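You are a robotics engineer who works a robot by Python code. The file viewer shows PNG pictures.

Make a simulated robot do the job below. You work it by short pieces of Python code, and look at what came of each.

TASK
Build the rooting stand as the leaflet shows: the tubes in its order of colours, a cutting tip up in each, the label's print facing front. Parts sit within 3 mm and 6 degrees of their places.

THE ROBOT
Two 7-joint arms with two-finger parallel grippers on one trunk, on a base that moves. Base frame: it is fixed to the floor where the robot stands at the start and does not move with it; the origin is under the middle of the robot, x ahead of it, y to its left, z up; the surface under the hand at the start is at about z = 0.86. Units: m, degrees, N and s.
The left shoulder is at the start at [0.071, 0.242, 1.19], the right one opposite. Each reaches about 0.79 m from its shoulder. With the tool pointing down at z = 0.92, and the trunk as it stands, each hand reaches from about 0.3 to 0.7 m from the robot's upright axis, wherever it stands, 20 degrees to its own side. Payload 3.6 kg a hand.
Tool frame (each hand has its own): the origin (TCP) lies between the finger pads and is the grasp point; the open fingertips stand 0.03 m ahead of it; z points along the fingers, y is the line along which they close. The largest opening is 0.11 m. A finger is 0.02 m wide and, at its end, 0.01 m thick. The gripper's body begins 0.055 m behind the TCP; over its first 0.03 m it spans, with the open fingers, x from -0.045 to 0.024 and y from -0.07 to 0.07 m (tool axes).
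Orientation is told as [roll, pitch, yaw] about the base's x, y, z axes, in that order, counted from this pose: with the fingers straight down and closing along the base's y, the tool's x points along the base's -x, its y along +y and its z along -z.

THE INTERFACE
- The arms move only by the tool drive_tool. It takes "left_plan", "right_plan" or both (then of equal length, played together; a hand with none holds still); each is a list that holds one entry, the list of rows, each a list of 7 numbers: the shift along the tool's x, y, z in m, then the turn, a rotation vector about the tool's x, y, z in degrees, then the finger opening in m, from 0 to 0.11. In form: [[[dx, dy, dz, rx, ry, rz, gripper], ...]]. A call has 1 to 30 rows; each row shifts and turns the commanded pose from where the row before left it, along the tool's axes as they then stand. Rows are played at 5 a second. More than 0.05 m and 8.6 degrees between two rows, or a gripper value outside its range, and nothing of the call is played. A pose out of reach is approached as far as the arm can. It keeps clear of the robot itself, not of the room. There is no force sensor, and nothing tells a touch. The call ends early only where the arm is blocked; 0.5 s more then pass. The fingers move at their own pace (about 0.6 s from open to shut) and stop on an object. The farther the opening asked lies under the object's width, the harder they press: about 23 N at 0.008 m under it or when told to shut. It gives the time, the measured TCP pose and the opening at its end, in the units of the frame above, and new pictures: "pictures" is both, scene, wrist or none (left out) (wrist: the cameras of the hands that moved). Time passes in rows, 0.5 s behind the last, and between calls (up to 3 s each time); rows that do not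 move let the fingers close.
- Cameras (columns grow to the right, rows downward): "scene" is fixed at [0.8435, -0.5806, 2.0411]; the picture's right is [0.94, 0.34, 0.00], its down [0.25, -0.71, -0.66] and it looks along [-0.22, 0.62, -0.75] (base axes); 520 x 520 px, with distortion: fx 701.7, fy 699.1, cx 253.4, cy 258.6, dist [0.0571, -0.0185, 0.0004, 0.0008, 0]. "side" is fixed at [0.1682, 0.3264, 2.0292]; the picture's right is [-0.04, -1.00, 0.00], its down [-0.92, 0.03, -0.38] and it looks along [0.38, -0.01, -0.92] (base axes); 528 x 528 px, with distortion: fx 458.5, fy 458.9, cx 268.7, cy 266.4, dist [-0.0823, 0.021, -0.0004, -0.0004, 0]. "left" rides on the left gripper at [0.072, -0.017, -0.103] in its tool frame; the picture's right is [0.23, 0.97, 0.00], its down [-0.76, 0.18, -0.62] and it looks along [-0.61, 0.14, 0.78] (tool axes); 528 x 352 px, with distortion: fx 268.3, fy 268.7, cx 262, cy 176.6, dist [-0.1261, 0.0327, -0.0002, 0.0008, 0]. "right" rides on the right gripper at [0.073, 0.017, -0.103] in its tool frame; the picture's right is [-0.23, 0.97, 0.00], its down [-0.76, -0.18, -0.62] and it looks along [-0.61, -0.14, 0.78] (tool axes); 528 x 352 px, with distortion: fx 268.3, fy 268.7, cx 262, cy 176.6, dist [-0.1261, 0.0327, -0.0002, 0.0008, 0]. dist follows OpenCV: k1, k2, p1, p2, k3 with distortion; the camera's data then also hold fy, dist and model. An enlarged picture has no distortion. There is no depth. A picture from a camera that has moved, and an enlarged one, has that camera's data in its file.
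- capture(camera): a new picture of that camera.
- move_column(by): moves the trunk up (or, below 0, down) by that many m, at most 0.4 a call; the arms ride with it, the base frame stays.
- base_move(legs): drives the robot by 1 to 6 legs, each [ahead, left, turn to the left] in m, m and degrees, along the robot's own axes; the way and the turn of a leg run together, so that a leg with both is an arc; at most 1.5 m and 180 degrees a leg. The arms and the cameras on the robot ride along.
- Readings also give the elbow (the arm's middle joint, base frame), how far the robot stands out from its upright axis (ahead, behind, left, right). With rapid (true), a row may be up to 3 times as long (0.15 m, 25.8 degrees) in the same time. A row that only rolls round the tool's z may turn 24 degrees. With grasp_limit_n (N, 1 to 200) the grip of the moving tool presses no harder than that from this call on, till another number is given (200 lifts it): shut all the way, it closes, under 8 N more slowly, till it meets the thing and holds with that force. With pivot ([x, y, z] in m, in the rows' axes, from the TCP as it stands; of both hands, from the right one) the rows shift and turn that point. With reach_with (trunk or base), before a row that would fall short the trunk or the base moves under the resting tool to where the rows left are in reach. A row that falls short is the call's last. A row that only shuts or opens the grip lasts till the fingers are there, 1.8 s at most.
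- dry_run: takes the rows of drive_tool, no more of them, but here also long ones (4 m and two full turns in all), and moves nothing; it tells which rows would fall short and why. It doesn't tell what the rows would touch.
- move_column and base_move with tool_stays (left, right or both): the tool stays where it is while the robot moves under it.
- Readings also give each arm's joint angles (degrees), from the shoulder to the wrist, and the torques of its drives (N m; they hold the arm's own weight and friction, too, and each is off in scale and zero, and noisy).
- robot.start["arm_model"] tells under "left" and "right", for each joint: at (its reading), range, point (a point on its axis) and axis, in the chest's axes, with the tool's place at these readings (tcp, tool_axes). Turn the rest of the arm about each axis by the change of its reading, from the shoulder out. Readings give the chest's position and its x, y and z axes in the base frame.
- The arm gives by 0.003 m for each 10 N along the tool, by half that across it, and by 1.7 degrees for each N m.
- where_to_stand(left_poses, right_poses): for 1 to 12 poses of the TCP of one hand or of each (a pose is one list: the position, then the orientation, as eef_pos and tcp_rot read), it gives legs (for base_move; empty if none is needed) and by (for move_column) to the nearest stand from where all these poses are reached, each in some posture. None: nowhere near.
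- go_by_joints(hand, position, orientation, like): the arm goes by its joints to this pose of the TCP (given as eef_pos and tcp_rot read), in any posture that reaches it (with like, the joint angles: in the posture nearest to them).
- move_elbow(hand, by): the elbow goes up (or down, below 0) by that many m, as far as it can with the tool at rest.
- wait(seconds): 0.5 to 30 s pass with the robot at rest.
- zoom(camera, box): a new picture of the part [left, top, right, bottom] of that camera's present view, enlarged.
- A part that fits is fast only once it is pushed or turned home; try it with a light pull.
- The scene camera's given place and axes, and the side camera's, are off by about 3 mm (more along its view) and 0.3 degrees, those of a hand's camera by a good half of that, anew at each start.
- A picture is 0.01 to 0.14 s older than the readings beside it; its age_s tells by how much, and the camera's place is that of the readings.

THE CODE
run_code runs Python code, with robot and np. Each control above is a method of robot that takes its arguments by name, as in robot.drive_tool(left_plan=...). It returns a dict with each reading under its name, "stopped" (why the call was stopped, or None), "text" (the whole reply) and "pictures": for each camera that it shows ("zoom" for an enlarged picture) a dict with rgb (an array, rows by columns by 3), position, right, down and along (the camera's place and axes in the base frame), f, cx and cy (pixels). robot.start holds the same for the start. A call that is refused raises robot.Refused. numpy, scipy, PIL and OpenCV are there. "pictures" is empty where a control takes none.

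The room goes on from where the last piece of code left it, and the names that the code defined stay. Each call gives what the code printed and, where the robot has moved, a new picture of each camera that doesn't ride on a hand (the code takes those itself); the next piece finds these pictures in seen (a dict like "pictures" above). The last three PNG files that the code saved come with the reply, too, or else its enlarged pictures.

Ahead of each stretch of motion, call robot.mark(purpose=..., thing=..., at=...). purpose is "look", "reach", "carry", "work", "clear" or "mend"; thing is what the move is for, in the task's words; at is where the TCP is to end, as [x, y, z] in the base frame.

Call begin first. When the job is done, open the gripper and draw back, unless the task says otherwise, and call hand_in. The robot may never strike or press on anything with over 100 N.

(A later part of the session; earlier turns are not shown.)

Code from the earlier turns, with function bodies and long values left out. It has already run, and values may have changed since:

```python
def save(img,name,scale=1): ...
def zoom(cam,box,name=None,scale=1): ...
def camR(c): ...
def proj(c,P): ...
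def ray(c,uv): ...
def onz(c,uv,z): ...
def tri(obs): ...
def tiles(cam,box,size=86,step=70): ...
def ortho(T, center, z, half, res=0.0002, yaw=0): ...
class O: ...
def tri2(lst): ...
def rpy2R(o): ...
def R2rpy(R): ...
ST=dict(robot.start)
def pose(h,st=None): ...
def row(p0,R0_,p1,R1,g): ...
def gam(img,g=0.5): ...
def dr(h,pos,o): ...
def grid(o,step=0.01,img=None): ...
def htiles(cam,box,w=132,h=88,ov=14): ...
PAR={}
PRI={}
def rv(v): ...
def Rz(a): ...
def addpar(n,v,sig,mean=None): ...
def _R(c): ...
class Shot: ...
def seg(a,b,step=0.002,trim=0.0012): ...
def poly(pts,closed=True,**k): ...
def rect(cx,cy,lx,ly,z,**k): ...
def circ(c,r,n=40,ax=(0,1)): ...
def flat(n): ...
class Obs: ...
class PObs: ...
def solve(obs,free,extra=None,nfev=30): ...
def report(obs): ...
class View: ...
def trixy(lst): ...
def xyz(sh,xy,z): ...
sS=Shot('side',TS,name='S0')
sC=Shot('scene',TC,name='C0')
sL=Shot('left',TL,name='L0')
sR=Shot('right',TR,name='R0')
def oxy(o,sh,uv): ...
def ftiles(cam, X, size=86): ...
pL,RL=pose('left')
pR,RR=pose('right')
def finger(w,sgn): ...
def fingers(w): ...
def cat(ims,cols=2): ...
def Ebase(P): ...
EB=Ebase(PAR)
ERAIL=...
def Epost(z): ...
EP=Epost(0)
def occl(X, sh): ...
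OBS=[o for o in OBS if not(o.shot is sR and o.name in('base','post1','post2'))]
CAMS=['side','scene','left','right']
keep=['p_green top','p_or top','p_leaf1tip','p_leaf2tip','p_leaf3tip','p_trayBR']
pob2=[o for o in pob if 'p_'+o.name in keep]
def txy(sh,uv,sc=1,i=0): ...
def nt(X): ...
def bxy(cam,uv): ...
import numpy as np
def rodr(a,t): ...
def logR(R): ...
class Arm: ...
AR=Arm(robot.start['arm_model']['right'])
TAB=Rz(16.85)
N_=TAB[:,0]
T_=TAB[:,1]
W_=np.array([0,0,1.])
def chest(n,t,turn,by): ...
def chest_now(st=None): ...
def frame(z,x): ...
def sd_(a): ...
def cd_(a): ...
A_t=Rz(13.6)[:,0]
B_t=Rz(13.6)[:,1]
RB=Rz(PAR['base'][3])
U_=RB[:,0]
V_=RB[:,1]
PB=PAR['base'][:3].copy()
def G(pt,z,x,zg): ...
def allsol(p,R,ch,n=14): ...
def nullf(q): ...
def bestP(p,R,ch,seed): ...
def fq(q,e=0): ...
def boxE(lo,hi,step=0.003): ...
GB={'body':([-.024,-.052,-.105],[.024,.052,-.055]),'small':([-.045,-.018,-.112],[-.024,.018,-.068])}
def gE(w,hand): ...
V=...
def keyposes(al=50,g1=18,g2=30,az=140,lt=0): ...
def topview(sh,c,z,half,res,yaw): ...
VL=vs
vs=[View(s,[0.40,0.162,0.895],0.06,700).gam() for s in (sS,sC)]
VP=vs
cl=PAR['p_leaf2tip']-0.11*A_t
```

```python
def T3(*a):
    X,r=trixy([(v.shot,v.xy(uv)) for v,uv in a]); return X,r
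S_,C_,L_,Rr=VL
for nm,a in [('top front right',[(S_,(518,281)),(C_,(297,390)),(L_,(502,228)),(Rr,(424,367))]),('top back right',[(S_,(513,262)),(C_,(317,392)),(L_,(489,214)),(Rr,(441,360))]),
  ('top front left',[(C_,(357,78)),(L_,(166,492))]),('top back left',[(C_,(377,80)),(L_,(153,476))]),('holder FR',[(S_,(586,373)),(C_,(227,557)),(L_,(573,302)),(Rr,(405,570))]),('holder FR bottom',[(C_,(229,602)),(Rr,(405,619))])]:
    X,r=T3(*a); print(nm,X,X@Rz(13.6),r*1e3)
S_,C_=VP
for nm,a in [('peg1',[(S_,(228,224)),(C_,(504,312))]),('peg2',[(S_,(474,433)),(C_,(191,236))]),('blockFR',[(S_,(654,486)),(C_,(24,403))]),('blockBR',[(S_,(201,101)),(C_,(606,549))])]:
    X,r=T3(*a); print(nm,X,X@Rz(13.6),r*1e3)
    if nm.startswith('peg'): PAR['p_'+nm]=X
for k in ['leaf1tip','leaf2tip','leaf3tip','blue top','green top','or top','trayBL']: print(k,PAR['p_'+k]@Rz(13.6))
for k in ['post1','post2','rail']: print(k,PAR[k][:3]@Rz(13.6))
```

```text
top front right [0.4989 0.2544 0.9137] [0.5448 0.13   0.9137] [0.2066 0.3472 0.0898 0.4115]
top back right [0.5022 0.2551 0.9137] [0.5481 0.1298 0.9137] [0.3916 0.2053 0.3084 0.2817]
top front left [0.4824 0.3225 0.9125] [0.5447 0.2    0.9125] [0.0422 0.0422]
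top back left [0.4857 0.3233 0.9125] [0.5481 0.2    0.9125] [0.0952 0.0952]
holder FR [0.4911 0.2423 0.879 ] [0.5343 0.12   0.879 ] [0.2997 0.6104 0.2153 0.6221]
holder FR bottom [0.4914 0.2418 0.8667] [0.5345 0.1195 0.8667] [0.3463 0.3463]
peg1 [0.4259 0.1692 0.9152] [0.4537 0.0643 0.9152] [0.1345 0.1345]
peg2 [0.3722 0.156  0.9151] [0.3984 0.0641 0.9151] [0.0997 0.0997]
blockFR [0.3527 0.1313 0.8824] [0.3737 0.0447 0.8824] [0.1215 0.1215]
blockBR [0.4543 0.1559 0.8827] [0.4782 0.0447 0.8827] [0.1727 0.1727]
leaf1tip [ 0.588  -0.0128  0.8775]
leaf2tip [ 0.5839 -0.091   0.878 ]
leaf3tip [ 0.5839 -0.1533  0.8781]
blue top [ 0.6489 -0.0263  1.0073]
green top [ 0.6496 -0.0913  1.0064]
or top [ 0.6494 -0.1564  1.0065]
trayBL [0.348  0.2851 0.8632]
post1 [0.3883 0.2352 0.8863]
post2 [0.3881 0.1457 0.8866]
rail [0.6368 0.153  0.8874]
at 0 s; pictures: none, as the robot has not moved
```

```python
src=r'''
import numpy as np
from scipy.interpolate import BSpline
from scipy.spatial.transform import Rotation as Rot
def spline(W,deg=2,n=400):
    # W: list of (p,R,g) control poses; returns dense poses
    k=min(deg,len(W)-1); m=len(W); t=np.r_[np.zeros(k),np.linspace(0,1,m-k+1),np.ones(k)]
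    Q=[Rot.from_matrix(w[1]).as_quat() for w in W]
    for i in range(1,m):
        if Q[i]@Q[i-1]<0: Q[i]=-Q[i]
    C=np.array([np.r_[w[0],q,w[2]] for w,q in zip(W,Q)]); D=BSpline(t,C,k)(np.linspace(0,1,n))
    return D[:,:3],Rot.from_quat(D[:,3:7]),D[:,7]
def timed(W,v=0.042,w=7.8,deg=2,a0=0.008,a1=0.004,acc=0.012,n=600):
    # rows with a gentle start (a0 m in the first row) and end (a1)
    P,R,g=spline(W,deg,n); dp=np.linalg.norm(np.diff(P,axis=0),axis=1); da=np.degrees((R[:-1].inv()*R[1:]).magnitude())
    ds=np.maximum(np.maximum(dp,da*v/w),np.abs(np.diff(g))*0.3)+1e-9; s=np.r_[0,np.cumsum(ds)]; L=s[-1]; sm=(s[1:]+s[:-1])/2
    vel=np.minimum(v,np.minimum(np.sqrt(a0**2*.5+2*acc*sm*0.6),np.sqrt(a1**2*.5+2*acc*(L-sm)*0.5)))
    T=np.r_[0,np.cumsum(ds/vel)]; N=max(1,int(np.ceil(T[-1]))); u=np.interp(np.linspace(0,T[-1],N+1),T,np.arange(n)); out=[]
    for x in u[1:]:
        i=min(int(x),n-2); f=x-i; Ri=R[i].as_matrix(); dR=Rot.from_rotvec(f*(R[i].inv()*R[i+1]).as_rotvec()).as_matrix()
        out.append((P[i]+f*(P[i+1]-P[i]),Ri@dR,float(np.clip(g[i]+f*(g[i+1]-g[i]),0,0.11))))
    return out
def line(a,b,N,ease=True):
    out=[]; d=Rot.from_matrix(a[1].T@b[1]).as_rotvec()
    for i in range(1,N+1):
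        f=i/N
        if ease: f=0.5*f+0.5*(3*f*f-2*f**3)
        out.append((a[0]+f*(b[0]-a[0]),a[1]@Rot.from_rotvec(f*d).as_matrix(),a[2]+f*(b[2]-a[2])))
    return out
def torows(cur,path):
    rows=[]; p,R=cur[:2]
    for p1,R1,g in path:
        rows.append([float(x) for x in np.r_[R.T@(p1-p),Rot.from_matrix(R.T@R1).as_rotvec(degrees=True),g]]); p,R=p1,R1
    return rows
def boxpts(lo,hi,step=0.006):
    lo=np.array(lo,float); hi=np.array(hi,float); ax=[np.linspace(a,b,max(2,int(np.ceil((b-a)/step))+1)) for a,b in zip(lo,hi)]
    X=np.stack(np.meshgrid(*ax),-1).reshape(-1,3); k=((np.abs(X-lo)<1e-9)|(np.abs(X-hi)<1e-9)).any(1); return X[k]
def sdbox(X,c,R,h):
    q=np.abs((X-c)@R)-h; return np.linalg.norm(np.maximum(q,0),axis=1)+np.minimum(q.max(1),0)
'''
open('pl.py','w').write(src); exec(src)
Rcam=sR.R@RR
_hb={'body':boxpts([-.024,-.052,-.10],[.024,.052,-.055]),'small':boxpts([-.045,-.017,-.102],[-.024,.017,-.06]),
 'flange':np.vstack([circ([0,0,z],0.038,30)[:,:3] for z in np.arange(-0.10,-0.14,-0.008)]),
 'cam':np.vstack([np.array([0.0725,0.017,-0.103])+boxpts([-.013,-.013,-.028],[.013,.013,0.0])@Rcam,np.linspace([.035,.008,-.125],[.075,.017,-.115],8)])}
def handpts(w):
    H=dict(_hb); F=[]
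    for s in (1,-1):
        for lo,hi in [([-.01,0,.008],[.01,.01,.03]),([-.01,0,-.036],[.01,.015,.008]),([-.012,0,-.056],[.012,.018,-.036])]:
            X=boxpts(lo,hi,0.004); X[:,1]=s*(X[:,1]+w/2); F.append(X)
    H['finger']=np.vstack(F); return H
TR_=Rz(13.6)
def tb(a0,a1,b0,b1,z0,z1,R=TR_): return (R@np.array([(a0+a1)/2,(b0+b1)/2,(z0+z1)/2]),R,np.array([a1-a0,b1-b0,z1-z0])/2)
def sb(u0,u1,v0,v1,z0,z1): return (PB+RB@np.array([(u0+u1)/2,(v0+v1)/2,(z0+z1)/2]),RB,np.array([u1-u0,v1-v0,z1-z0])/2)
ENV={'table':tb(0.33,1.0,-1,1.5,0.80,0.86,TAB),'wall':tb(0.95,1.2,-1,1.5,0.8,2,TAB),'tray':tb(0.348,0.683,-0.196,0.285,0.86,0.866),
 'water':tb(0.766,0.906,-0.43,-0.326,0.86,1.029,TAB),'cap':tb(0.815,0.857,-0.398,-0.356,1.0,1.042,TAB),'timer':tb(0.78,0.91,-0.62,-0.43,0.86,1.0,TAB),'plate':sb(-.045,.045,-.13,.13,-.022,0),
 'label':tb(0.5445,0.5485,0.13,0.2,0.866,0.9135),'holder':tb(0.534,0.559,0.12,0.21,0.866,0.879),'rail':tb(0.607,0.667,0.023,0.283,0.866,0.888),
 'pegblock':tb(0.3737,0.479,0.0445,0.0845,0.866,0.8826),'peg1':tb(0.4487,0.4587,0.059,0.069,0.866,0.9152),'peg2':tb(0.3934,0.4034,0.059,0.069,0.866,0.9152),
 'tubeblock':tb(0.619,0.68,-0.187,0.005,0.866,0.906),'stickA':tb(0.397,0.405,0.107,0.275,0.866,0.874),'stickB':tb(0.451,0.459,0.107,0.275,0.866,0.874),
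 'lstickA':tb(0.389,0.396,-0.18,0.001,0.866,0.876),'lstickB':tb(0.509,0.516,-0.18,0.001,0.866,0.876)}
for k,b in (('blue',-0.0263),('green',-0.0913),('orange',-0.1564)): ENV[k]=tb(0.6343,0.6643,b-.015,b+.015,0.866,1.007)
for i,b in ((1,-0.013),(2,-0.0913),(3,-0.1533)): ENV['leaf%d'%i]=tb(0.364,0.588,b-.011,b+.011,0.875,0.881)
for i,b in ((1,0.2352),(2,0.1457)): ENV['post%d'%i]=tb(0.388,0.468,b-.032,b+.032,0.874,0.8865); ENV['post%dt'%i]=tb(0.468,0.508,b-.015,b+.015,0.874,0.8865)
_a=TAB@[0.742,0.405,0.86]; _b=TAB@[0.892,0.405,1.123]; _d=(_b-_a)/np.linalg.norm(_b-_a)
ENV['leaflet']=((_a+_b)/2,np.array([_d,T_,np.cross(_d,T_)]).T,np.array([0.153,0.215,0.004])); ENV['leafletfoot']=tb(0.74,0.935,0.19,0.62,0.86,0.868,TAB)
def clear(pose_,q=None,ch=None,held=None,skip=(),w=None):
    p,R,g=pose_; H=handpts(g if w is None else w); out={}
    parts={k:(X@R.T+p,0) for k,X in H.items()}
    if held is not None: parts['held']=(held@R.T+p,0)
    parts['wrist']=(np.array([p-0.188*R[:,2],p-0.16*R[:,2]]),np.array([0.058,0.048]))
    if q is not None:
        P_=ch[0]+AR.fk(q)[2]@ch[1].T; parts['arm']=(np.vstack([np.linspace(P_[1],P_[3],8),np.linspace(P_[3],P_[5],10)]),0.055)
    for k,(X,r) in parts.items():
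        c0=X.mean(0); rad=np.linalg.norm(X-c0,axis=1).max()+np.max(r)
        for e,B in ENV.items():
            if e in skip or (k,e) in skip: continue
            if sdbox(c0[None],*B)[0]-rad>0.04: continue
            out[(k,e)]=float((sdbox(X,*B)-r).min())
    return out
def worst(d,n=5): return ', '.join('%s/%s %.1f'%(k[0],k[1],v*1e3) for k,v in sorted(d.items(),key=lambda x:x[1])[:n])
for al in (40,45,50):
  for xg in (0.04,0.05):
    for i in (1,2):
        p,R=G(PAR['post%d'%i][:3]+xg*A_t-0.006*W_,-cd_(al)*W_-sd_(al)*A_t,-A_t,0.025)
        print(al,xg,i,worst(clear((p,R,0.074)),8))
    for s in (1,-1):
        p,R=G(PB+s*0.108*V_+xg*W_,-cd_(al)*V_-sd_(al)*W_,-W_,0.025); print('    place',s,worst(clear((p,R,0.08))))
```

```text
40 0.04 1 finger/tray 4.0, finger/post1 5.0, finger/post2 5.5, finger/table 10.0, finger/stickB 11.4, finger/stickA 15.2, finger/post1t 27.5, finger/post2t 27.9
40 0.04 2 finger/tray 4.3, finger/post2 5.0, finger/post1 5.5, finger/pegblock 10.3, finger/table 10.3, finger/stickB 11.8, finger/stickA 15.3, small/label 23.2
    place 1 wrist/leaflet 17.6, finger/plate 29.1, cam/leaflet 46.1, finger/table 50.9
    place -1 finger/plate 29.1, finger/table 50.9, cam/plate 51.7
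40 0.05 1 finger/stickB 3.9, finger/tray 4.0, finger/post1 5.0, finger/post2 5.5, finger/table 10.0, finger/post1t 23.7, small/label 23.8, finger/stickA 24.1
40 0.05 2 finger/stickB 4.2, finger/tray 4.3, finger/post2 5.0, finger/post1 5.5, finger/pegblock 10.3, finger/table 10.3, small/label 15.6, finger/post2t 23.8
    place 1 wrist/leaflet 20.9, finger/plate 39.1, cam/leaflet 45.8, finger/table 60.9
    place -1 finger/plate 39.1, finger/table 60.9, cam/plate 61.7
45 0.04 1 finger/tray 3.7, finger/post1 5.0, finger/post2 5.5, finger/table 9.7, finger/stickB 10.6, finger/stickA 16.0, small/label 22.9, small/post1t 25.2
45 0.04 2 finger/tray 4.0, finger/post2 5.0, finger/post1 5.5, finger/pegblock 9.7, finger/table 10.0, finger/stickB 11.0, small/label 14.3, finger/stickA 16.1
    place 1 finger/plate 29.4, wrist/leaflet 30.9, cam/leaflet 47.6, finger/table 51.1
    place -1 finger/plate 29.4, finger/table 51.1, cam/plate 64.4
45 0.05 1 finger/tray 3.7, finger/stickB 3.7, finger/post1 5.0, finger/post2 5.5, finger/table 9.7, small/label 19.5, finger/post1t 23.0, finger/post2t 23.5
45 0.05 2 finger/tray 4.0, finger/stickB 4.1, finger/post2 5.0, finger/post1 5.5, small/label 7.2, finger/pegblock 9.7, finger/table 10.0, finger/post2t 23.0
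    place 1 wrist/leaflet 34.0, finger/plate 39.4, cam/leaflet 47.3, finger/table 61.1
    place -1 finger/plate 39.4, finger/table 61.1
50 0.04 1 finger/tray 3.4, finger/post1 5.0, finger/post2 5.5, finger/table 9.4, finger/stickB 9.4, finger/stickA 16.9, small/label 18.8, small/post1t 20.0
50 0.04 2 finger/tray 3.7, small/label 4.8, finger/post2 5.0, finger/post1 5.5, finger/pegblock 9.3, finger/table 9.7, finger/stickB 9.8, finger/stickA 16.9
    place 1 finger/plate 29.7, wrist/leaflet 44.7, cam/leaflet 50.3, finger/table 51.5
    place -1 finger/plate 29.7, finger/table 51.5, finger/water 65.0
50 0.05 1 finger/stickB 3.0, finger/tray 3.4, finger/post1 5.0, finger/post2 5.5, finger/table 9.4, small/label 18.2, body/label 18.8, finger/post1t 22.5
50 0.05 2 small/label -1.2, finger/stickB 3.4, finger/tray 3.7, finger/post2 5.0, finger/post1 5.5, finger/pegblock 9.3, finger/table 9.7, body/label 19.2
    place 1 finger/plate 39.7, wrist/leaflet 47.7, cam/leaflet 50.3, finger/table 61.5
    place -1 finger/plate 39.7, finger/table 61.5, finger/water 65.0
at 0 s; pictures: none, as the robot has not moved
```

```python
def sim_from(stand):
    n0,t0_,turn=stand; x,y,hd=ST['robot x, y, heading']
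    Rw=Rz(hd)@Rz(16.85+turn).T; o=n0*N_+t0_*T_
    return lambda w:(Rw@(w[0]-o)+[x,y,0],Rw@w[1],w[2])
def drypath(path,tf=None,cur=None,h='right'):
    if tf: path=[tf(w) for w in path]
    r=robot.dry_run(**{h+'_plan':[torows(cur or pose(h),path)]}); return r['text']
def up(w,d,g=None): return (w[0]+np.array([0,0,d]),w[1],w[2] if g is None else g)
def sh(w,d,g=None): return (w[0]+np.asarray(d),w[1],w[2] if g is None else g)
al=45; xg=0.042
def postpick(i): return G(PAR['post%d'%i][:3]+xg*A_t-0.006*W_,-cd_(al)*W_-sd_(al)*A_t,-A_t,0.025)+(0.074,)
def postplace(s): return G(PB+s*0.108*V_+xg*W_,-cd_(al)*V_-sd_(al)*W_,-W_,0.025)+(0.074,)
lab_pick=G(TR_@[0.5464,0.165,0.905],-W_,B_t,0.02)+(0.02,); lab_place=G(PB-0.0345*U_+0.025*W_,-W_,V_,0.02)+(0.02,)
rail_pick=G(PAR['rail'][:3]-0.006*W_,-W_,B_t,0.018)+(0.08,); rail_place=G(PB+0.086*W_,-W_,V_,0.018)+(0.08,)
def pegpick(i,g,az): return G(PAR['p_peg%d'%i]-0.008*W_,cd_(g)*Rz(13.6+az)[:,0]-sd_(g)*W_,W_,0.025)+(0.03,)
def pegplace(s,g,out=0.0): return G(PB+s*(0.125+out)*V_+0.098*W_,-s*sd_(g)*V_-cd_(g)*W_,s*V_,0.025)+(0.03,)
def pp(a,b,h1=0.1,h2=0.08): return [up(a,h1),a,up(a,h1+0.05),up(b,h2+0.04),b,up(b,h2)]
for stand in [(0.04,-0.13,63),(0.04,-0.10,58),(0.04,-0.07,55)]:
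    tf=sim_from(stand); print(stand)
    print(' posts',drypath(pp(postpick(2),postplace(-1))+pp(postpick(1),postplace(1)),tf))
    print(' label rail',drypath(pp(lab_pick,lab_place)+pp(rail_pick,rail_place),tf))
    print(' lpeg',drypath([up(pegpick(2,30,135),0.1),pegpick(2,30,135),up(pegpick(2,30,135),0.1),up(pegplace(1,30,0.035),0.08),pegplace(1,30,0.035),pegplace(1,30)],tf))
    print(' rpeg',drypath([up(pegpick(1,18,135),0.1),pegpick(1,18,135),up(pegpick(1,18,135),0.1),up(pegplace(-1,18,0.035),0.08),pegplace(-1,18,0.035),pegplace(-1,18)],tf))
```

```text
(0.04, -0.13, 63)
 posts right hand would fall short: row 4, 5 (row 4: joint 5, 6 at its end (1 is at the shoulder); short by 0.194 m and 43.0 degrees; another posture of the arm reaches the last pose; with reach_with the robot looks for a place from which the rows are in reach)
 label rail every row is in reach
 lpeg every row is in reach
 rpeg right hand would fall short: row 4, 5, 6 (row 4: joint 7 at its end (1 is at the shoulder); short by 0.336 m and 105.0 degrees; another posture of the arm reaches the last pose; with reach_with the robot looks for a place from which the rows are in reach)
(0.04, -0.1, 58)
 posts right hand would fall short: row 4 (row 4: joint 3, 5 at its end (1 is at the shoulder); short by 0.086 m and 19.0 degrees; another posture of the arm reaches the last pose; with reach_with the robot looks for a place from which the rows are in reach)
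 label rail every row is in reach
 lpeg every row is in reach
 rpeg right hand would fall short: row 4, 5, 6 (row 4: joint 7 at its end (1 is at the shoulder); short by 0.34 m and 106.0 degrees; another posture of the arm reaches the last pose; with reach_with the robot looks for a place from which the rows are in reach)
(0.04, -0.07, 55)
 posts every row is in reach
 label rail every row is in reach
 lpeg every row is in reach
 rpeg right hand would fall short: row 4, 5, 6 (row 4: joint 7 at its end (1 is at the shoulder); short by 0.348 m and 108.0 degrees; another posture of the arm reaches the last pose; with reach_with the robot looks for a place from which the rows are in reach)
at 0 s; pictures: scene, side
```

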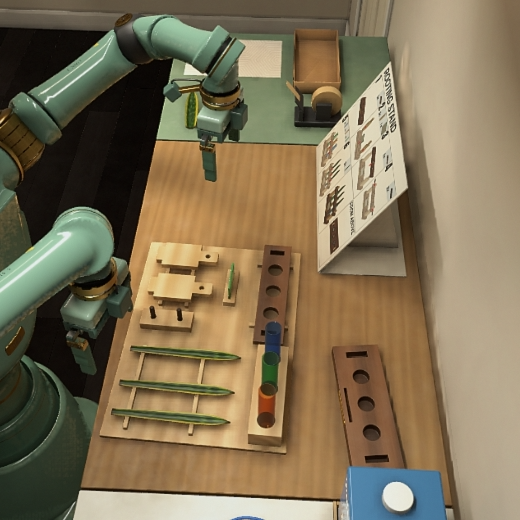

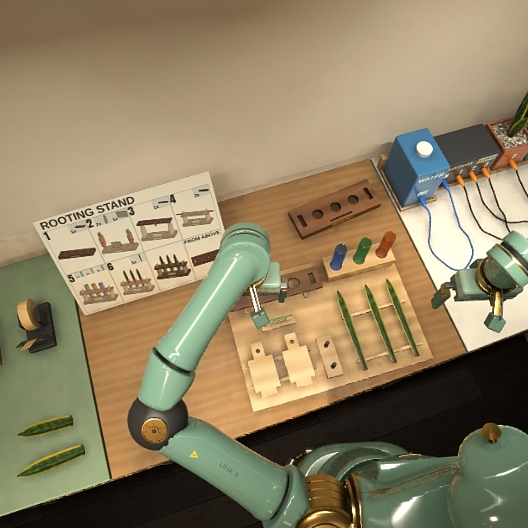

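```python
fS=Shot('side',[zoom('side',[240,400,368,528])]); fC=Shot('scene',[zoom('scene',[0,340,180,520])])
vs=[View(fS,[0.15,0.1,0.1],0.3,800,up=(1,0,0)).gam(0.45),View(fC,[0.05,-0.1,0.15],0.3,800).gam(0.45)]
for v in vs:
    for z,col in ((0.0,(255,0,0)),(0.1,(255,255,0)),(0.2,(0,255,255))): v.dots(v.uv(circ([0.004,0,z],0.27,120)[:,:3]),col,1.2)
    for a in (45,60,-45,-60): v.dots(v.uv(np.array([[r*cd_(a),r*sd_(a),0.1] for r in np.arange(0.2,0.36,0.01)])),(255,0,255),1.2)
save(cat([v.img for v in vs]),'a.png')
for z in (0.1,0.2,0.3,0.4): print(z,xyz(sS,bxy('side',(350+445/12.28,340+535/12.28)),z)@TAB)
print(xyz(sS,bxy('side',(379.7,388)),0)@TAB)
```

```text
0.1 [ 0.3577 -0.291   0.1   ]
0.2 [ 0.3525 -0.2625  0.2   ]
0.3 [ 0.3473 -0.234   0.3   ]
0.4 [ 0.3421 -0.2055  0.4   ]
[ 0.355  -0.2845  0.    ]
at 0 s; pictures: a.png
```

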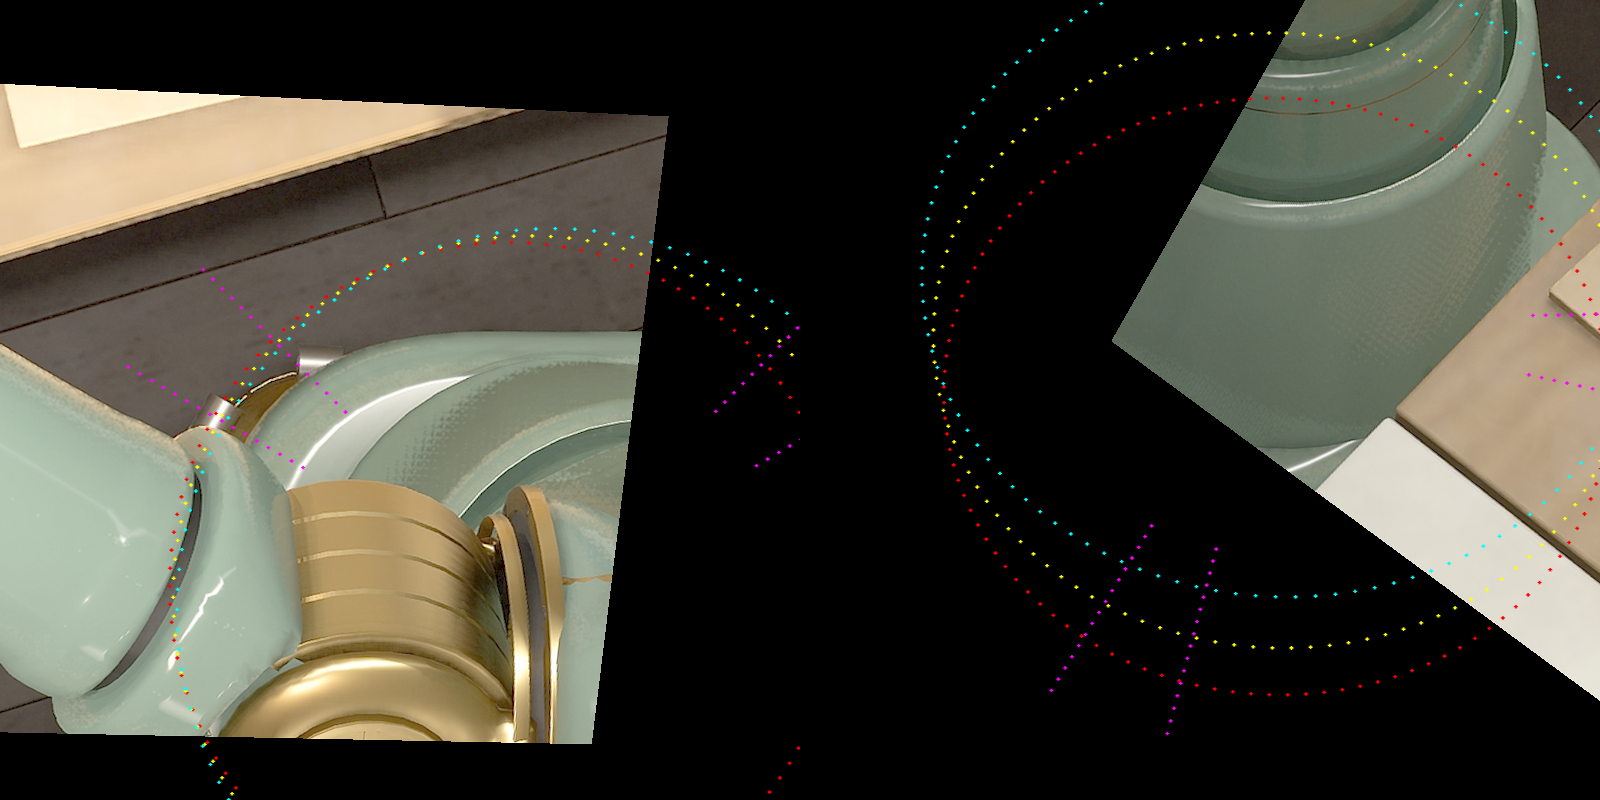

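```python
def slerp(Ra,Rb,f): return Ra@Rot.from_rotvec(f*Rot.from_matrix(Ra.T@Rb).as_rotvec()).as_matrix()
def NT(n,t,z): return TAB@np.array([n,t,z])
# a held part is given as (Ro,po) in the tool frame
def post_held(pk,i):
    Ro=pk[1].T@Rz(PAR['post%d'%i][3]); po=pk[1].T@(PAR['post%d'%i][:3]-0.006*W_-pk[0]); return Ro,po
POSTPTS=np.vstack([boxpts([0,-.032,-.006],[.08,.032,.006]),boxpts([-.015,-.02,-.006],[0,.02,.006]),boxpts([.08,-.015,-.006],[.12,.015,.006])])
def carry_post(pk,pl,s):
    hv=up(pl,0.021)
    if s<0: return [pk,up(pk,0.06),(NT(0.56,0.11,1.06),slerp(pk[1],pl[1],0.5),pk[2]),(NT(0.78,0.0,1.04),pl[1],pk[2]),up(hv,0.045),hv]
    return [pk,up(pk,0.06),(NT(0.56,0.13,1.05),slerp(pk[1],pl[1],0.55),pk[2]),up(hv,0.07),hv]
def sub(path,k): 
    idx=np.unique(np.round(np.linspace(0,len(path)-1,k+1)[1:]).astype(int)); return [path[i] for i in idx]
def track(path,ch,q):
    Q=[]
    for w in path:
        q,e=AR.ik(ch[1].T@(w[0]-ch[0]),ch[1].T@w[1],q,24,nullf); Q.append((q,e))
    return Q
def check(path,ch=None,q=None,held=None,skip=(),w=None,n=6):
    ch=ch or chest_now(); q=np.radians(ST['right_joint angles']) if q is None else q
    Q=track(path,ch,q); best={}
    for i,(wp,(qq,e)) in enumerate(zip(path,Q)):
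        for k,v in clear(wp,qq,ch,held,skip,w).items():
            if k not in best or v<best[k][0]: best[k]=(v,i)
    print('rows',len(path),'| clear:',', '.join('%s/%s %.0f@%d'%(k[0],k[1],v[0]*1e3,v[1]) for k,v in sorted(best.items(),key=lambda x:x[1][0])[:n]))
    m=[AR.margin(x[0]) for x in Q]; i=int(np.argmin([x.min() for x in m])); print('   joints: min margin %.0f (J%d, row %d), max err %.4f, end'%(m[i].min(),m[i].argmin()+1,i,max(x[1] for x in Q)),fq(Q[-1][0]))
    return Q[-1][0]
def pegcarry(pk,pl,s):
    if s>0: return [pk,up(pk,0.07),(NT(0.58,0.06,1.06),slerp(pk[1],pl[1],0.55),pk[2]),up(pl,0.06),pl]
    Rm=frame(-W_,U_*0.8+V_*0.6)
    return [pk,up(pk,0.07),(NT(0.55,0.0,1.07),slerp(pk[1],Rm,0.8),pk[2]),(NT(0.72,-0.18,1.08),slerp(Rm,pl[1],0.7),pk[2]),up(pl,0.06),pl]
for stand in [(0.045,-0.13,63),(0.045,-0.11,60),(0.045,-0.09,57)]:
    tf=sim_from(stand); print(stand)
    p1=timed(carry_post(postpick(2),postplace(-1),-1)); p2=timed(carry_post(postpick(1),postplace(1),1))
    print(' posts',drypath([up(postpick(2),0.1),postpick(2)]+sub(p1,8)+[postplace(-1),sh(postplace(-1),-0.06*postplace(-1)[1][:,2])]+sub(p1[::-1][6:-3],3)+[postpick(1)]+sub(p2,6)+[postplace(1)],tf))
    for g,az in ((18,135),(15,135)):
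        pk=pegpick(1,g,az); pl=pegplace(-1,g,0.035)
        print(' rpeg',drypath([up(pk,0.1),pk]+sub(timed(pegcarry(pk,pl,-1)),10)+[pegplace(-1,g)],tf))
ch=chest(0.045,-0.11,60,0); Ro,po=post_held(postpick(2),2)
check(p1,ch,np.radians([80,50,-88,90,-85,90,-120]),POSTPTS@Ro.T+po,skip=('post2','post2t'))
```

```text
(0.045, -0.13, 63)
 posts every row is in reach
 rpeg every row is in reach
 rpeg every row is in reach
(0.045, -0.11, 60)
 posts every row is in reach
 rpeg every row is in reach
 rpeg every row is in reach
(0.045, -0.09, 57)
 posts every row is in reach
 rpeg every row is in reach
 rpeg every row is in reach
rows 26 | clear: held/plate 6@25, held/stickA 10@0, held/stickB 10@0, finger/post1 10@0, finger/tray 13@0, finger/pegblock 14@0
   joints: min margin 7 (J5, row 22), max err 0.0000, end [ 110   78 -126   62 -153  120  -93] m=11
at 0 s; pictures: scene, side
```

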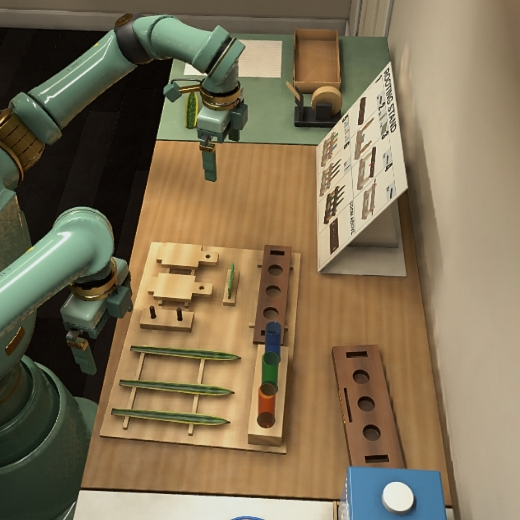

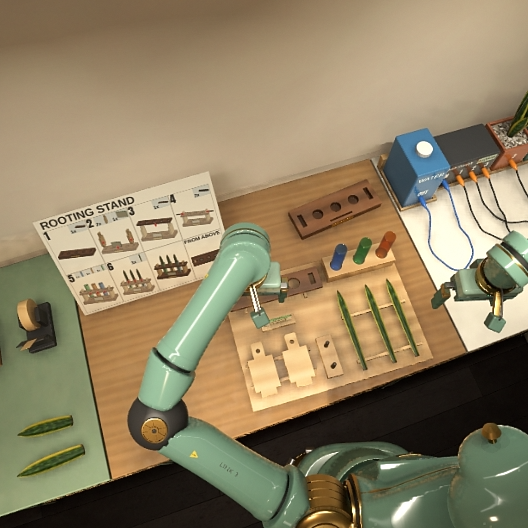

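```python
def upd(r):
    for k,v in r.items():
        if k not in('pictures','text','stopped'): ST[k]=v
    return r
x,y,hd=ST['robot x, y, heading']; tgt=NT(0.045,-0.11,0); th=np.radians(76.85-hd)
d=(Rz(hd).T@(tgt-[x,y,0]))[:2]; M=np.array([[np.sin(th),-(1-np.cos(th))],[1-np.cos(th),np.sin(th)]])/th
al_=np.linalg.solve(M,d); print(tgt,al_,np.degrees(th))
robot.mark(purpose='reach',thing='post',at=[float(v) for v in postpick(2)[0]])
r=upd(robot.base_move(legs=[[float(al_[0]),float(al_[1]),float(np.degrees(th))]]))
print(r['text']); print(np.r_[ST['robot x, y, heading'][:2],0]@TAB)
```

```text
[ 0.075  -0.0922  0.    ] [-0.0016 -0.1261] 77.05
time_s: 3.8
left_eef_pos: [-0.1776, 0.4271, 1.2057]
left_tcp_rot: [0.0, 0.0, 78.6]
left_width: 0.1102
left_joint angles: [133.5, 58.4, -100.0, 94.5, 163.8, -139.3, 91.3]
left_joint torques: [11.36, -5.49, 6.46, -2.07, 0.07, -0.1, -0.03]
left_elbow: [-0.3632, 0.2295, 1.2977]
right_eef_pos: [0.2379, 0.3227, 1.1909]
right_tcp_rot: [0.1, 0.1, 78.4]
right_width: 0.1099
right_joint angles: [133.5, 23.8, -100.0, 96.4, -94.1, 111.9, -146.4]
right_joint torques: [12.55, 0.92, 5.63, -2.67, -0.13, -0.14, 0.04]
right_elbow: [0.4685, 0.1506, 1.3578]
trunk travel left (down, up): [-0.306, 0.457]
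robot x, y, heading: [0.0782, -0.0893, 78.6]
stands out: [0.508, 0.301, 0.561, 0.406]
chest position: [0.0832, -0.0406, 1.1936]
chest axes: [[0.197, 0.97, -0.1426], [-0.98, 0.1991, 0.0001], [0.0285, 0.1398, 0.9898]]
[ 0.049  -0.1081  0.    ]
at 4 s; pictures: scene, side
```

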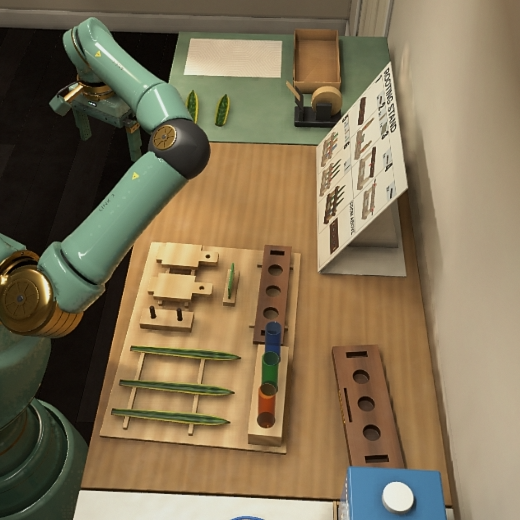

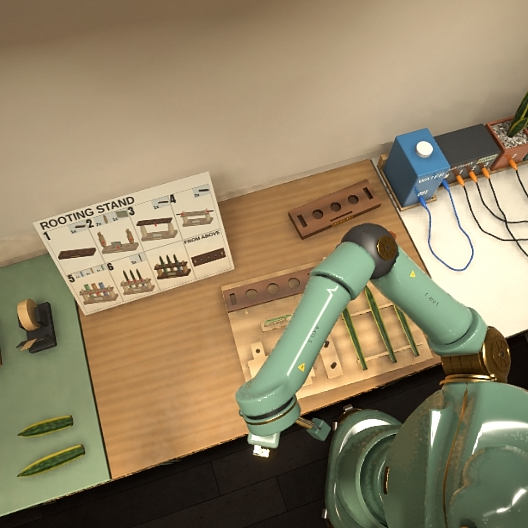

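```python
def fshot(cam,X,size=86,name=None):
    s=Shot(cam,ftiles(cam,X,size),dict(ST),name); return s
a=TAB@[0.742,0.19,0.864]; up_=(TAB@[0.892,0.19,1.122]-a); Lh=np.linalg.norm(up_); up_/=Lh
sl=fshot('side',[a+T_*0.06+up_*0.07,a+T_*0.17+up_*0.07,a+T_*0.37+up_*0.07],size=70)
def planeview(shot,o,ex,ey,wd,ht,res):
    jj,ii=np.meshgrid(np.arange(int(wd/res)),np.arange(int(ht/res))); X=o+(jj*res)[...,None]*ex+(ht-ii*res)[...,None]*ey
    return np.clip(shot.sample(shot.xy(X)[0])[0],0,255).astype(np.uint8)
save(gam(planeview(sl,a+T_*0.23,-T_,up_,0.24,0.13,0.00016),0.6),'a.png')
save(gam(planeview(sl,a+T_*0.44,-T_,up_,0.14,0.14,0.0002),0.8),'b.png')
r=robot.capture(camera='right'); c=r['pictures']['right']; save(c['rgb'],'c.png',2)
p,R=pose('right'); print(R.T@(c['position']-p),Rot.from_matrix(camR(c)@R@Rcam.T).as_rotvec(degrees=True))
```

```text
[ 0.0746  0.015  -0.1048] [-0.0791  0.1131  0.1536]
at 4 s; pictures: a.png, b.png, c.png
```

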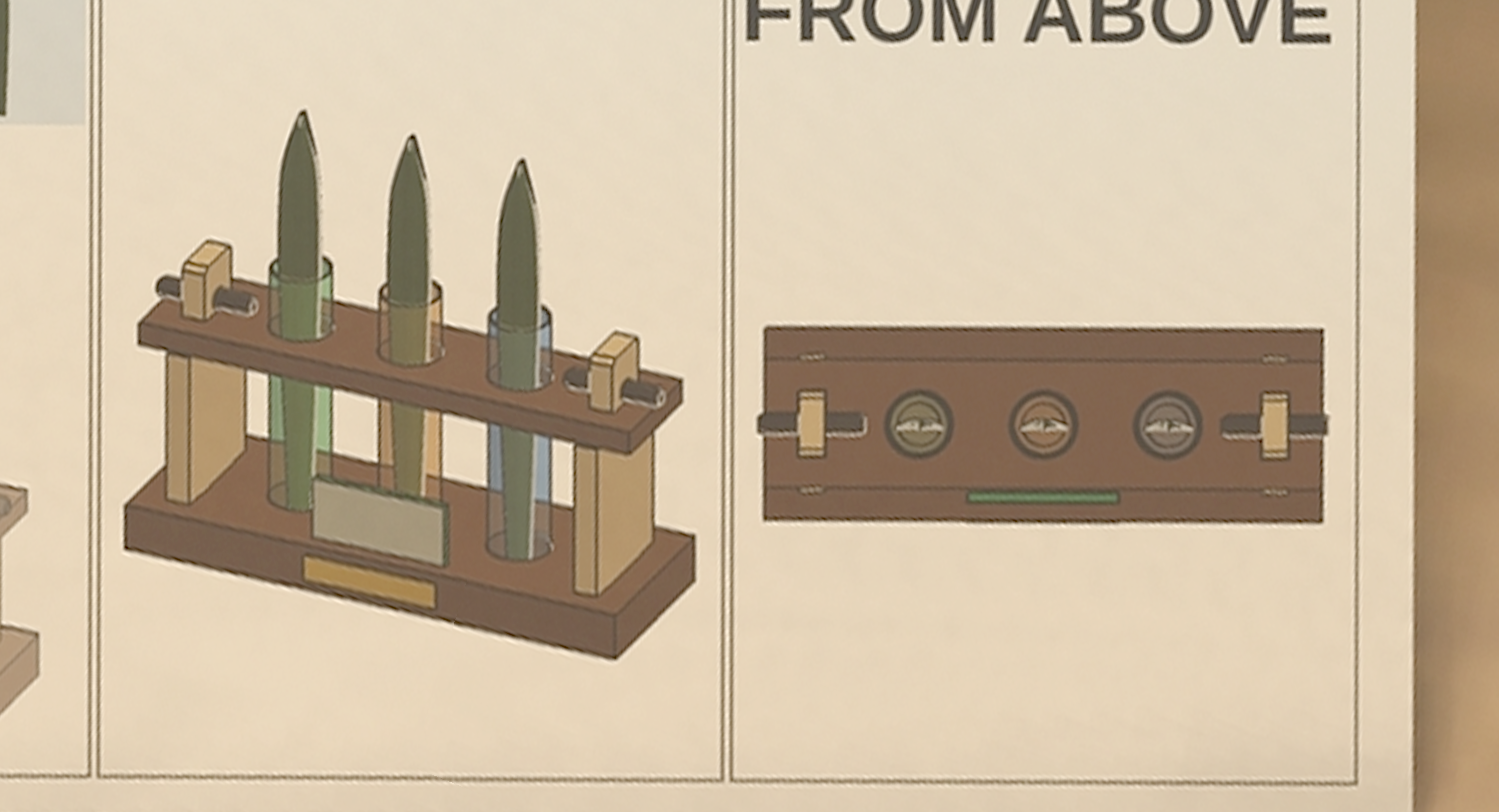

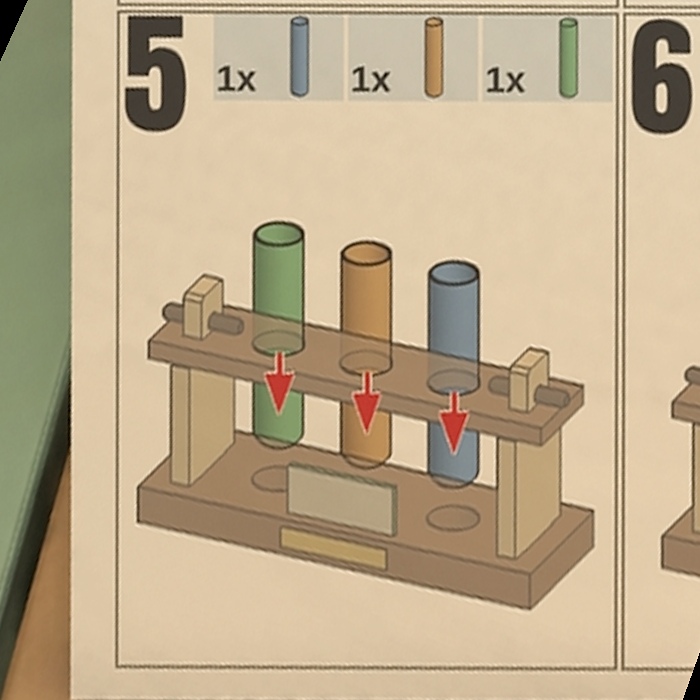

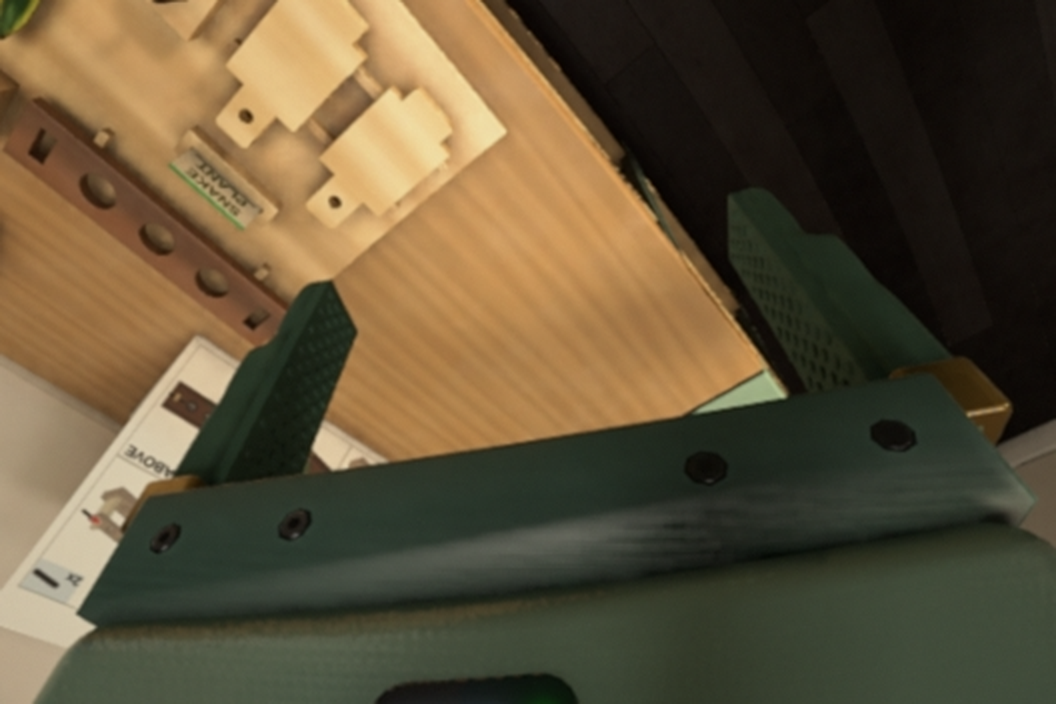

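```python
print(c['position'])
def hshot(X,w=132,h=88,name=None,cam='right',noise=(0.0008,0.08)):
    # enlarged hand-camera tiles that cover the points X
    c=robot.capture(camera=cam)['pictures'][cam]; X=np.atleast_2d(X); q=(X-c['position'])@camR(c).T
    k=(q[:,2]>0.02)&(np.hypot(q[:,0],q[:,1])<1.6*q[:,2]); uv=proj(c,X[k]); uv=uv[(uv[:,0]>2)&(uv[:,0]<526)&(uv[:,1]>2)&(uv[:,1]<245)]; T=[]; m=9
    while len(uv):
        t=uv[:,1].min()-m; band=uv[uv[:,1]<t+h-m]; l=band[:,0].min()-m
        ins=band[band[:,0]<l+w-m]; l=(ins[:,0].min()+ins[:,0].max())/2-w/2; t=(ins[:,1].min()+ins[:,1].max())/2-h/2
        l=int(np.clip(l,0,528-w)); t=int(np.clip(t,0,352-h)); z=zoom(cam,[l,t,l+w,t+h]); z['cam']=cam; T.append(z)
        mx=np.array([l+m-2 if l>0 else -9,t+m-2 if t>0 else -9,l+w-m+2 if l<528-w else 999,t+h-m+2])
        uv=uv[~((uv[:,0]>=mx[0])&(uv[:,0]<=mx[2])&(uv[:,1]>=mx[1])&(uv[:,1]<=mx[3]))]
    s=Shot(cam,T,dict(ST),name); s.full=c; s.key='n_'+s.name; s.piv=pose(cam)[0]
    addpar(s.key,np.zeros(6),[noise[0]]*3+[np.radians(noise[1])]*3)
    return s
def wpts(n,E): R,p=flat(n)(PAR); return E[:,:3]@R.T+p
sR1=hshot(np.vstack([wpts('post1',EP),wpts('post2',EP),wpts('rail',ERAIL)]),name='R1'); print(len(sR1.T))
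for s,h in ((sL,'left'),(sR,'right')):
    s.key='n_'+s.name; s.piv=pose(h,robot.start)[0]; addpar(s.key,np.zeros(6),[0.0008]*3+[np.radians(0.08)]*3)
new=[Obs(sR1,flat(n),E,name=n,mask=occl) for n,E in [('rail',ERAIL),('post1',EP),('post2',EP)]]
v=View(sR1,[0.45,0.28,0.887],0.16,900).gam().obs(new); save(v.img,'a.png')
for rng_ in (0.004,0.002,0.001):
    for o in new: o.search(rng_)
    solve(new,['n_R1'])
report(new); print(PAR['n_R1'][:3]*1e3,np.degrees(PAR['n_R1'][3:]))
```

```text
[0.2084 0.2528 1.2959]
5
R1        rail       n=317 med|e|=0.24 in=0.78
R1        post1      n=218 med|e|=0.12 in=0.90
R1        post2      n=191 med|e|=0.12 in=0.91
[-1.5408  2.5044 -1.3125] [ 0.1426 -0.0293 -0.0101]
at 4 s; pictures: a.png
```

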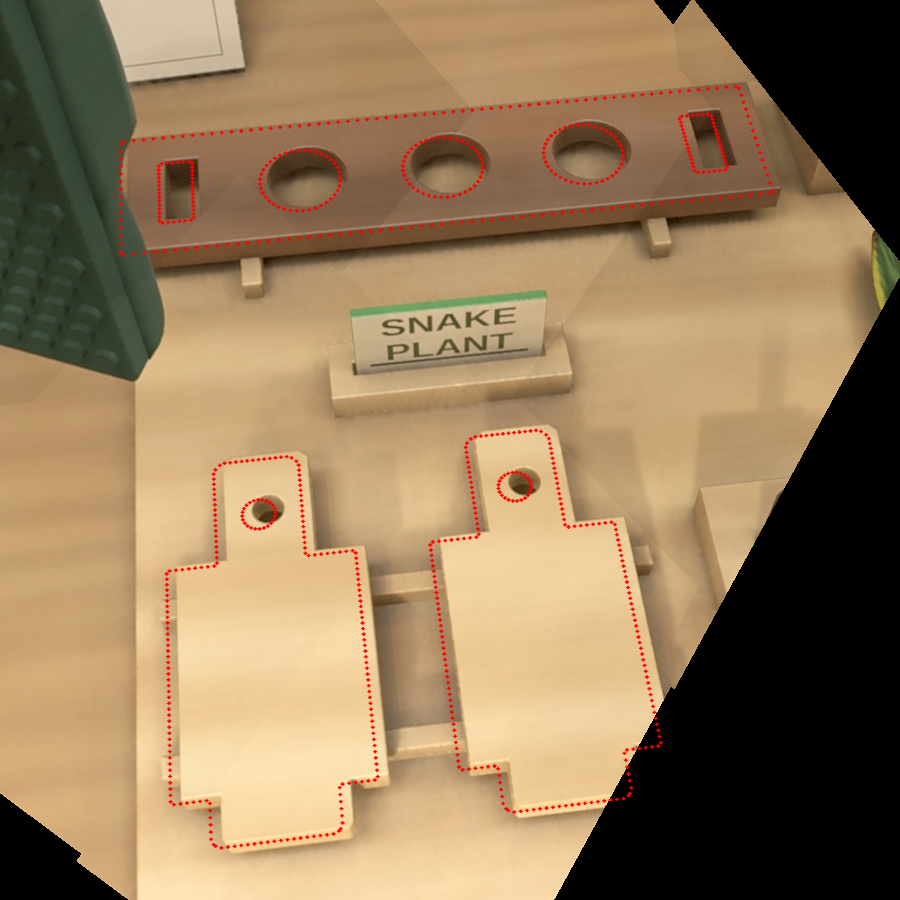

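```python
ph=np.arctan2(0.2265,0.974); tt=np.arcsin(0.6238)
al_v=np.array([-np.sin(tt)*np.cos(ph),-np.sin(tt)*np.sin(ph),np.cos(tt)]); ri=np.array([-np.sin(ph),np.cos(ph),0])
MOUNT={'right':(np.array([ri,np.cross(al_v,ri),al_v]),np.array([0.0726,0.0169,-0.103]))}
al_v=al_v*[1,-1,1]; ri=ri*[-1,1,1]; MOUNT['left']=(np.array([ri,np.cross(al_v,ri),al_v]),np.array([0.0724,-0.0169,-0.103]))
def tool(s,P=None):
    P=P or PAR; Rm,pm=MOUNT[s.cam]; R=s.R.T@Rm; p=s.pos-R@pm; e=P[s.key]; E=rv(e[3:])
    return E@R,s.piv+E@(p-s.piv)+e[:3]
addpar('pad',[0.0092,0.0298,0.0004],[0.0006,0.0004,0.0005])
def Epad(w):
    def f(P):
        hw,zt,d=P['pad']; E=[]
        for sg in (1,-1):
            y=sg*(w/2+d); n=24; z=np.linspace(-0.02,0.027,n)
            E.append(np.c_[np.full(n,-hw),np.full(n,y),z,np.tile([0,0,1],(n,1))]); x=np.linspace(-0.007,0.007,n)
            E.append(np.c_[x,np.full(n,y),np.full(n,zt),np.tile([1,0,0],(n,1))])
        return np.vstack(E)
    return f
fo=[Obs(s,lambda P,s=s:tool(s,P),Epad(0.11),name='pad') for s in (sL,sR)]
addpar('scale',[0.0],0.002)
def Es(E):
    def f(P): F=E.copy(); F[:,:3]*=1+P['scale'][0]; return F
    return f
OBS=OBS+new
for o in OBS: o.E=Es({'base':EB,'rail':ERAIL,'post1':EP,'post2':EP}[o.name])
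for k in ('n_L0','n_R0','n_R1'): PRI[k]=(np.zeros(6),np.array([0.001]*3+[np.radians(0.1)]*3))
def noisy_tcp(shots):
    def f(P):
        r=[]
        for s in shots:
            R,p=tool(s,P); p1,R1=pose(s.cam,s.st or robot.start); r+=[(p-p1)/0.001,logR(R@R1.T)/np.radians(0.1)]
        return np.concatenate(r)
    return f
HS=[sL,sR,sR1]
FREE=CAMS+['base','rail','post1','post2','pad','scale']+keep
for rng_ in (0.0012,0.0007):
    for o in OBS+fo: o.search(rng_)
    sd=solve(OBS+pob2+fo,FREE+[s.key for s in HS],noisy_tcp(HS))
report(OBS+fo)
for c in CAMS+[s.key for s in HS]: print(c,PAR[c][:3]*1e3,np.degrees(PAR[c][3:]))
for n in ['base','rail','post1','post2','pad','scale']: print(n,PAR[n],sd[n])
V=[View(s,tool(s)[1]+tool(s)[0]@[0,y,0.01],0.03,500,up=tool(s)[0]@[0,0,1]).gam(0.5).obs(fo) for s in (sL,sR) for y in (-0.06,0.06)]
save(cat([v.img for v in V]),'a.png')
```

```text
S0        base       n=472 med|e|=0.14 in=0.99
S0        rail       n=136 med|e|=0.20 in=0.82
S0        post1      n=218 med|e|=0.13 in=0.97
S0        post2      n=218 med|e|=0.13 in=0.93
C0        base       n=450 med|e|=0.14 in=0.91
C0        rail       n=354 med|e|=0.19 in=0.95
C0        post1      n=212 med|e|=0.10 in=0.91
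C0        post2      n=217 med|e|=0.09 in=1.00
L0        base       n= 70 med|e|=0.05 in=1.00
L0        rail       n=287 med|e|=0.18 in=0.86
L0        post1      n= 55 med|e|=0.18 in=1.00
L0        post2      n= 70 med|e|=0.17 in=0.90
R0        rail       n=211 med|e|=0.11 in=0.86
R1        rail       n=321 med|e|=0.19 in=0.76
R1        post1      n=218 med|e|=0.10 in=0.95
R1        post2      n=191 med|e|=0.11 in=0.97
L0        pad        n= 95 med|e|=0.01 in=0.99
R0        pad        n= 96 med|e|=0.03 in=1.00
side [ 3.5628 -4.8929 -2.0548] [ 0.1025  0.0439 -0.0091]
scene [ 1.6065 -2.8569 -1.7848] [ 0.1302 -0.2602 -0.0815]
left [ 0.7842 -0.2708  3.261 ] [-0.0659  0.0372  0.0664]
right [-0.7939 -1.0229  1.779 ] [ 0.0912  0.0891 -0.0193]
n_L0 [ 0.8162 -0.0436  0.3267] [-0.0792 -0.0195  0.0136]
n_R0 [-0.8221  0.1578 -0.1242] [-0.0394  0.0328  0.0047]
n_R1 [-1.194   1.3006 -0.9922] [ 0.0568  0.0003 -0.0276]
base [ 0.8275  0.1063  0.8823 22.9917] [0.0011 0.0007 0.0012 0.0649]
rail [ 0.5827  0.2974  0.888  13.5833] [0.0008 0.0006 0.0012 0.0599]
post1 [ 0.3224  0.3189  0.8875 13.5926] [0.0006 0.0006 0.0012 0.0706]
post2 [ 0.3431  0.2321  0.8877 13.5674] [0.0006 0.0005 0.0012 0.0703]
pad [0.0095 0.0297 0.0004] [0.0005 0.0004 0.0003]
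scale [-0.0016] [0.0014]
at 4 s; pictures: a.png
```

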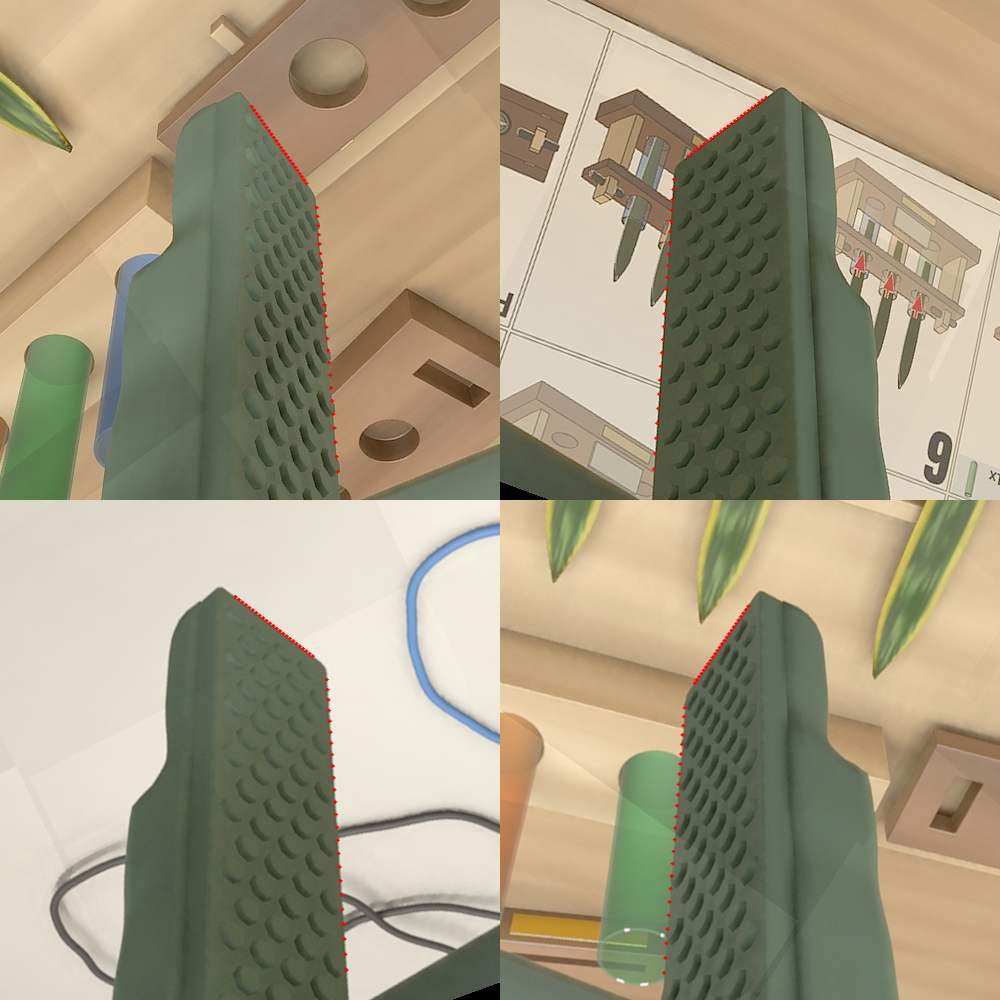

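```python
PB=PAR['base'][:3].copy(); RB=Rz(PAR['base'][3]); U_=RB[:,0]; V_=RB[:,1]
R_,p_=tool(sR1); CMD=(p_,R_,0.11); LOG=[]
def mark(purpose,thing,w): robot.mark(purpose=purpose,thing=thing,at=[round(float(v),4) for v in w[0]])
def dry(path,cur=None):
    cur=cur or CMD
    return drypath(path if len(path)<=30 else sub(path,30),cur=cur)
def go(path,**kw):
    global CMD
    t=dry(path)
    if 'every row' not in t: print('NOT RUN:',t); return False
    nch=int(np.ceil(len(path)/30)); assert nch==1,len(path)
    r=upd(robot.drive_tool(right_plan=[torows(CMD,path)],pictures='none',**kw)); CMD=path[-1]; p,R=pose('right'); LOG.append((CMD,dict(ST)))
    print('t=%.1f stopped=%s w=%.4f reading-cmd mm'%(ST['time_s'],r['stopped'],ST['right_width']),((p-CMD[0])*1e3).round(1),'deg',np.degrees(logR(R@CMD[1].T)).round(2),'q',ST['right_joint angles'],'tau',ST['right_joint torques'],'chest z',ST['chest position'][2])
    if r['stopped'] or 'short' in r['text']: print(r['text']); return False
    return True
pk=postpick(2); pre=up(pk,0.035)
path=timed([CMD,(NT(0.43,0.14,1.04),slerp(CMD[1],pre[1],0.85),0.078),pre])
check(path); print(dry(path))
mark('reach','post',pk); go(path)
```

```text
rows 16 | clear: finger/post2 20@15, finger/post1 23@15, finger/peg1 25@15, finger/pegblock 27@15, finger/peg2 33@15, finger/stickB 37@15
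   joints: min margin 27 (J7, row 0), max err 0.0000, end [  80   67  -89  102  -79   86 -117] m=41
every row is in reach
t=7.6 stopped=None w=0.0737 reading-cmd mm [ 1.1 -0.4 -0.9] deg [ 0.16  0.24 -0.01] q [91.9, 66.8, -104.1, 102.3, -71.8, 81.0, -119.0] tau [10.92, 1.12, 6.4, 0.46, 0.38, 0.11, 0.04] chest z 1.1911
at 8 s; pictures: scene, side
```

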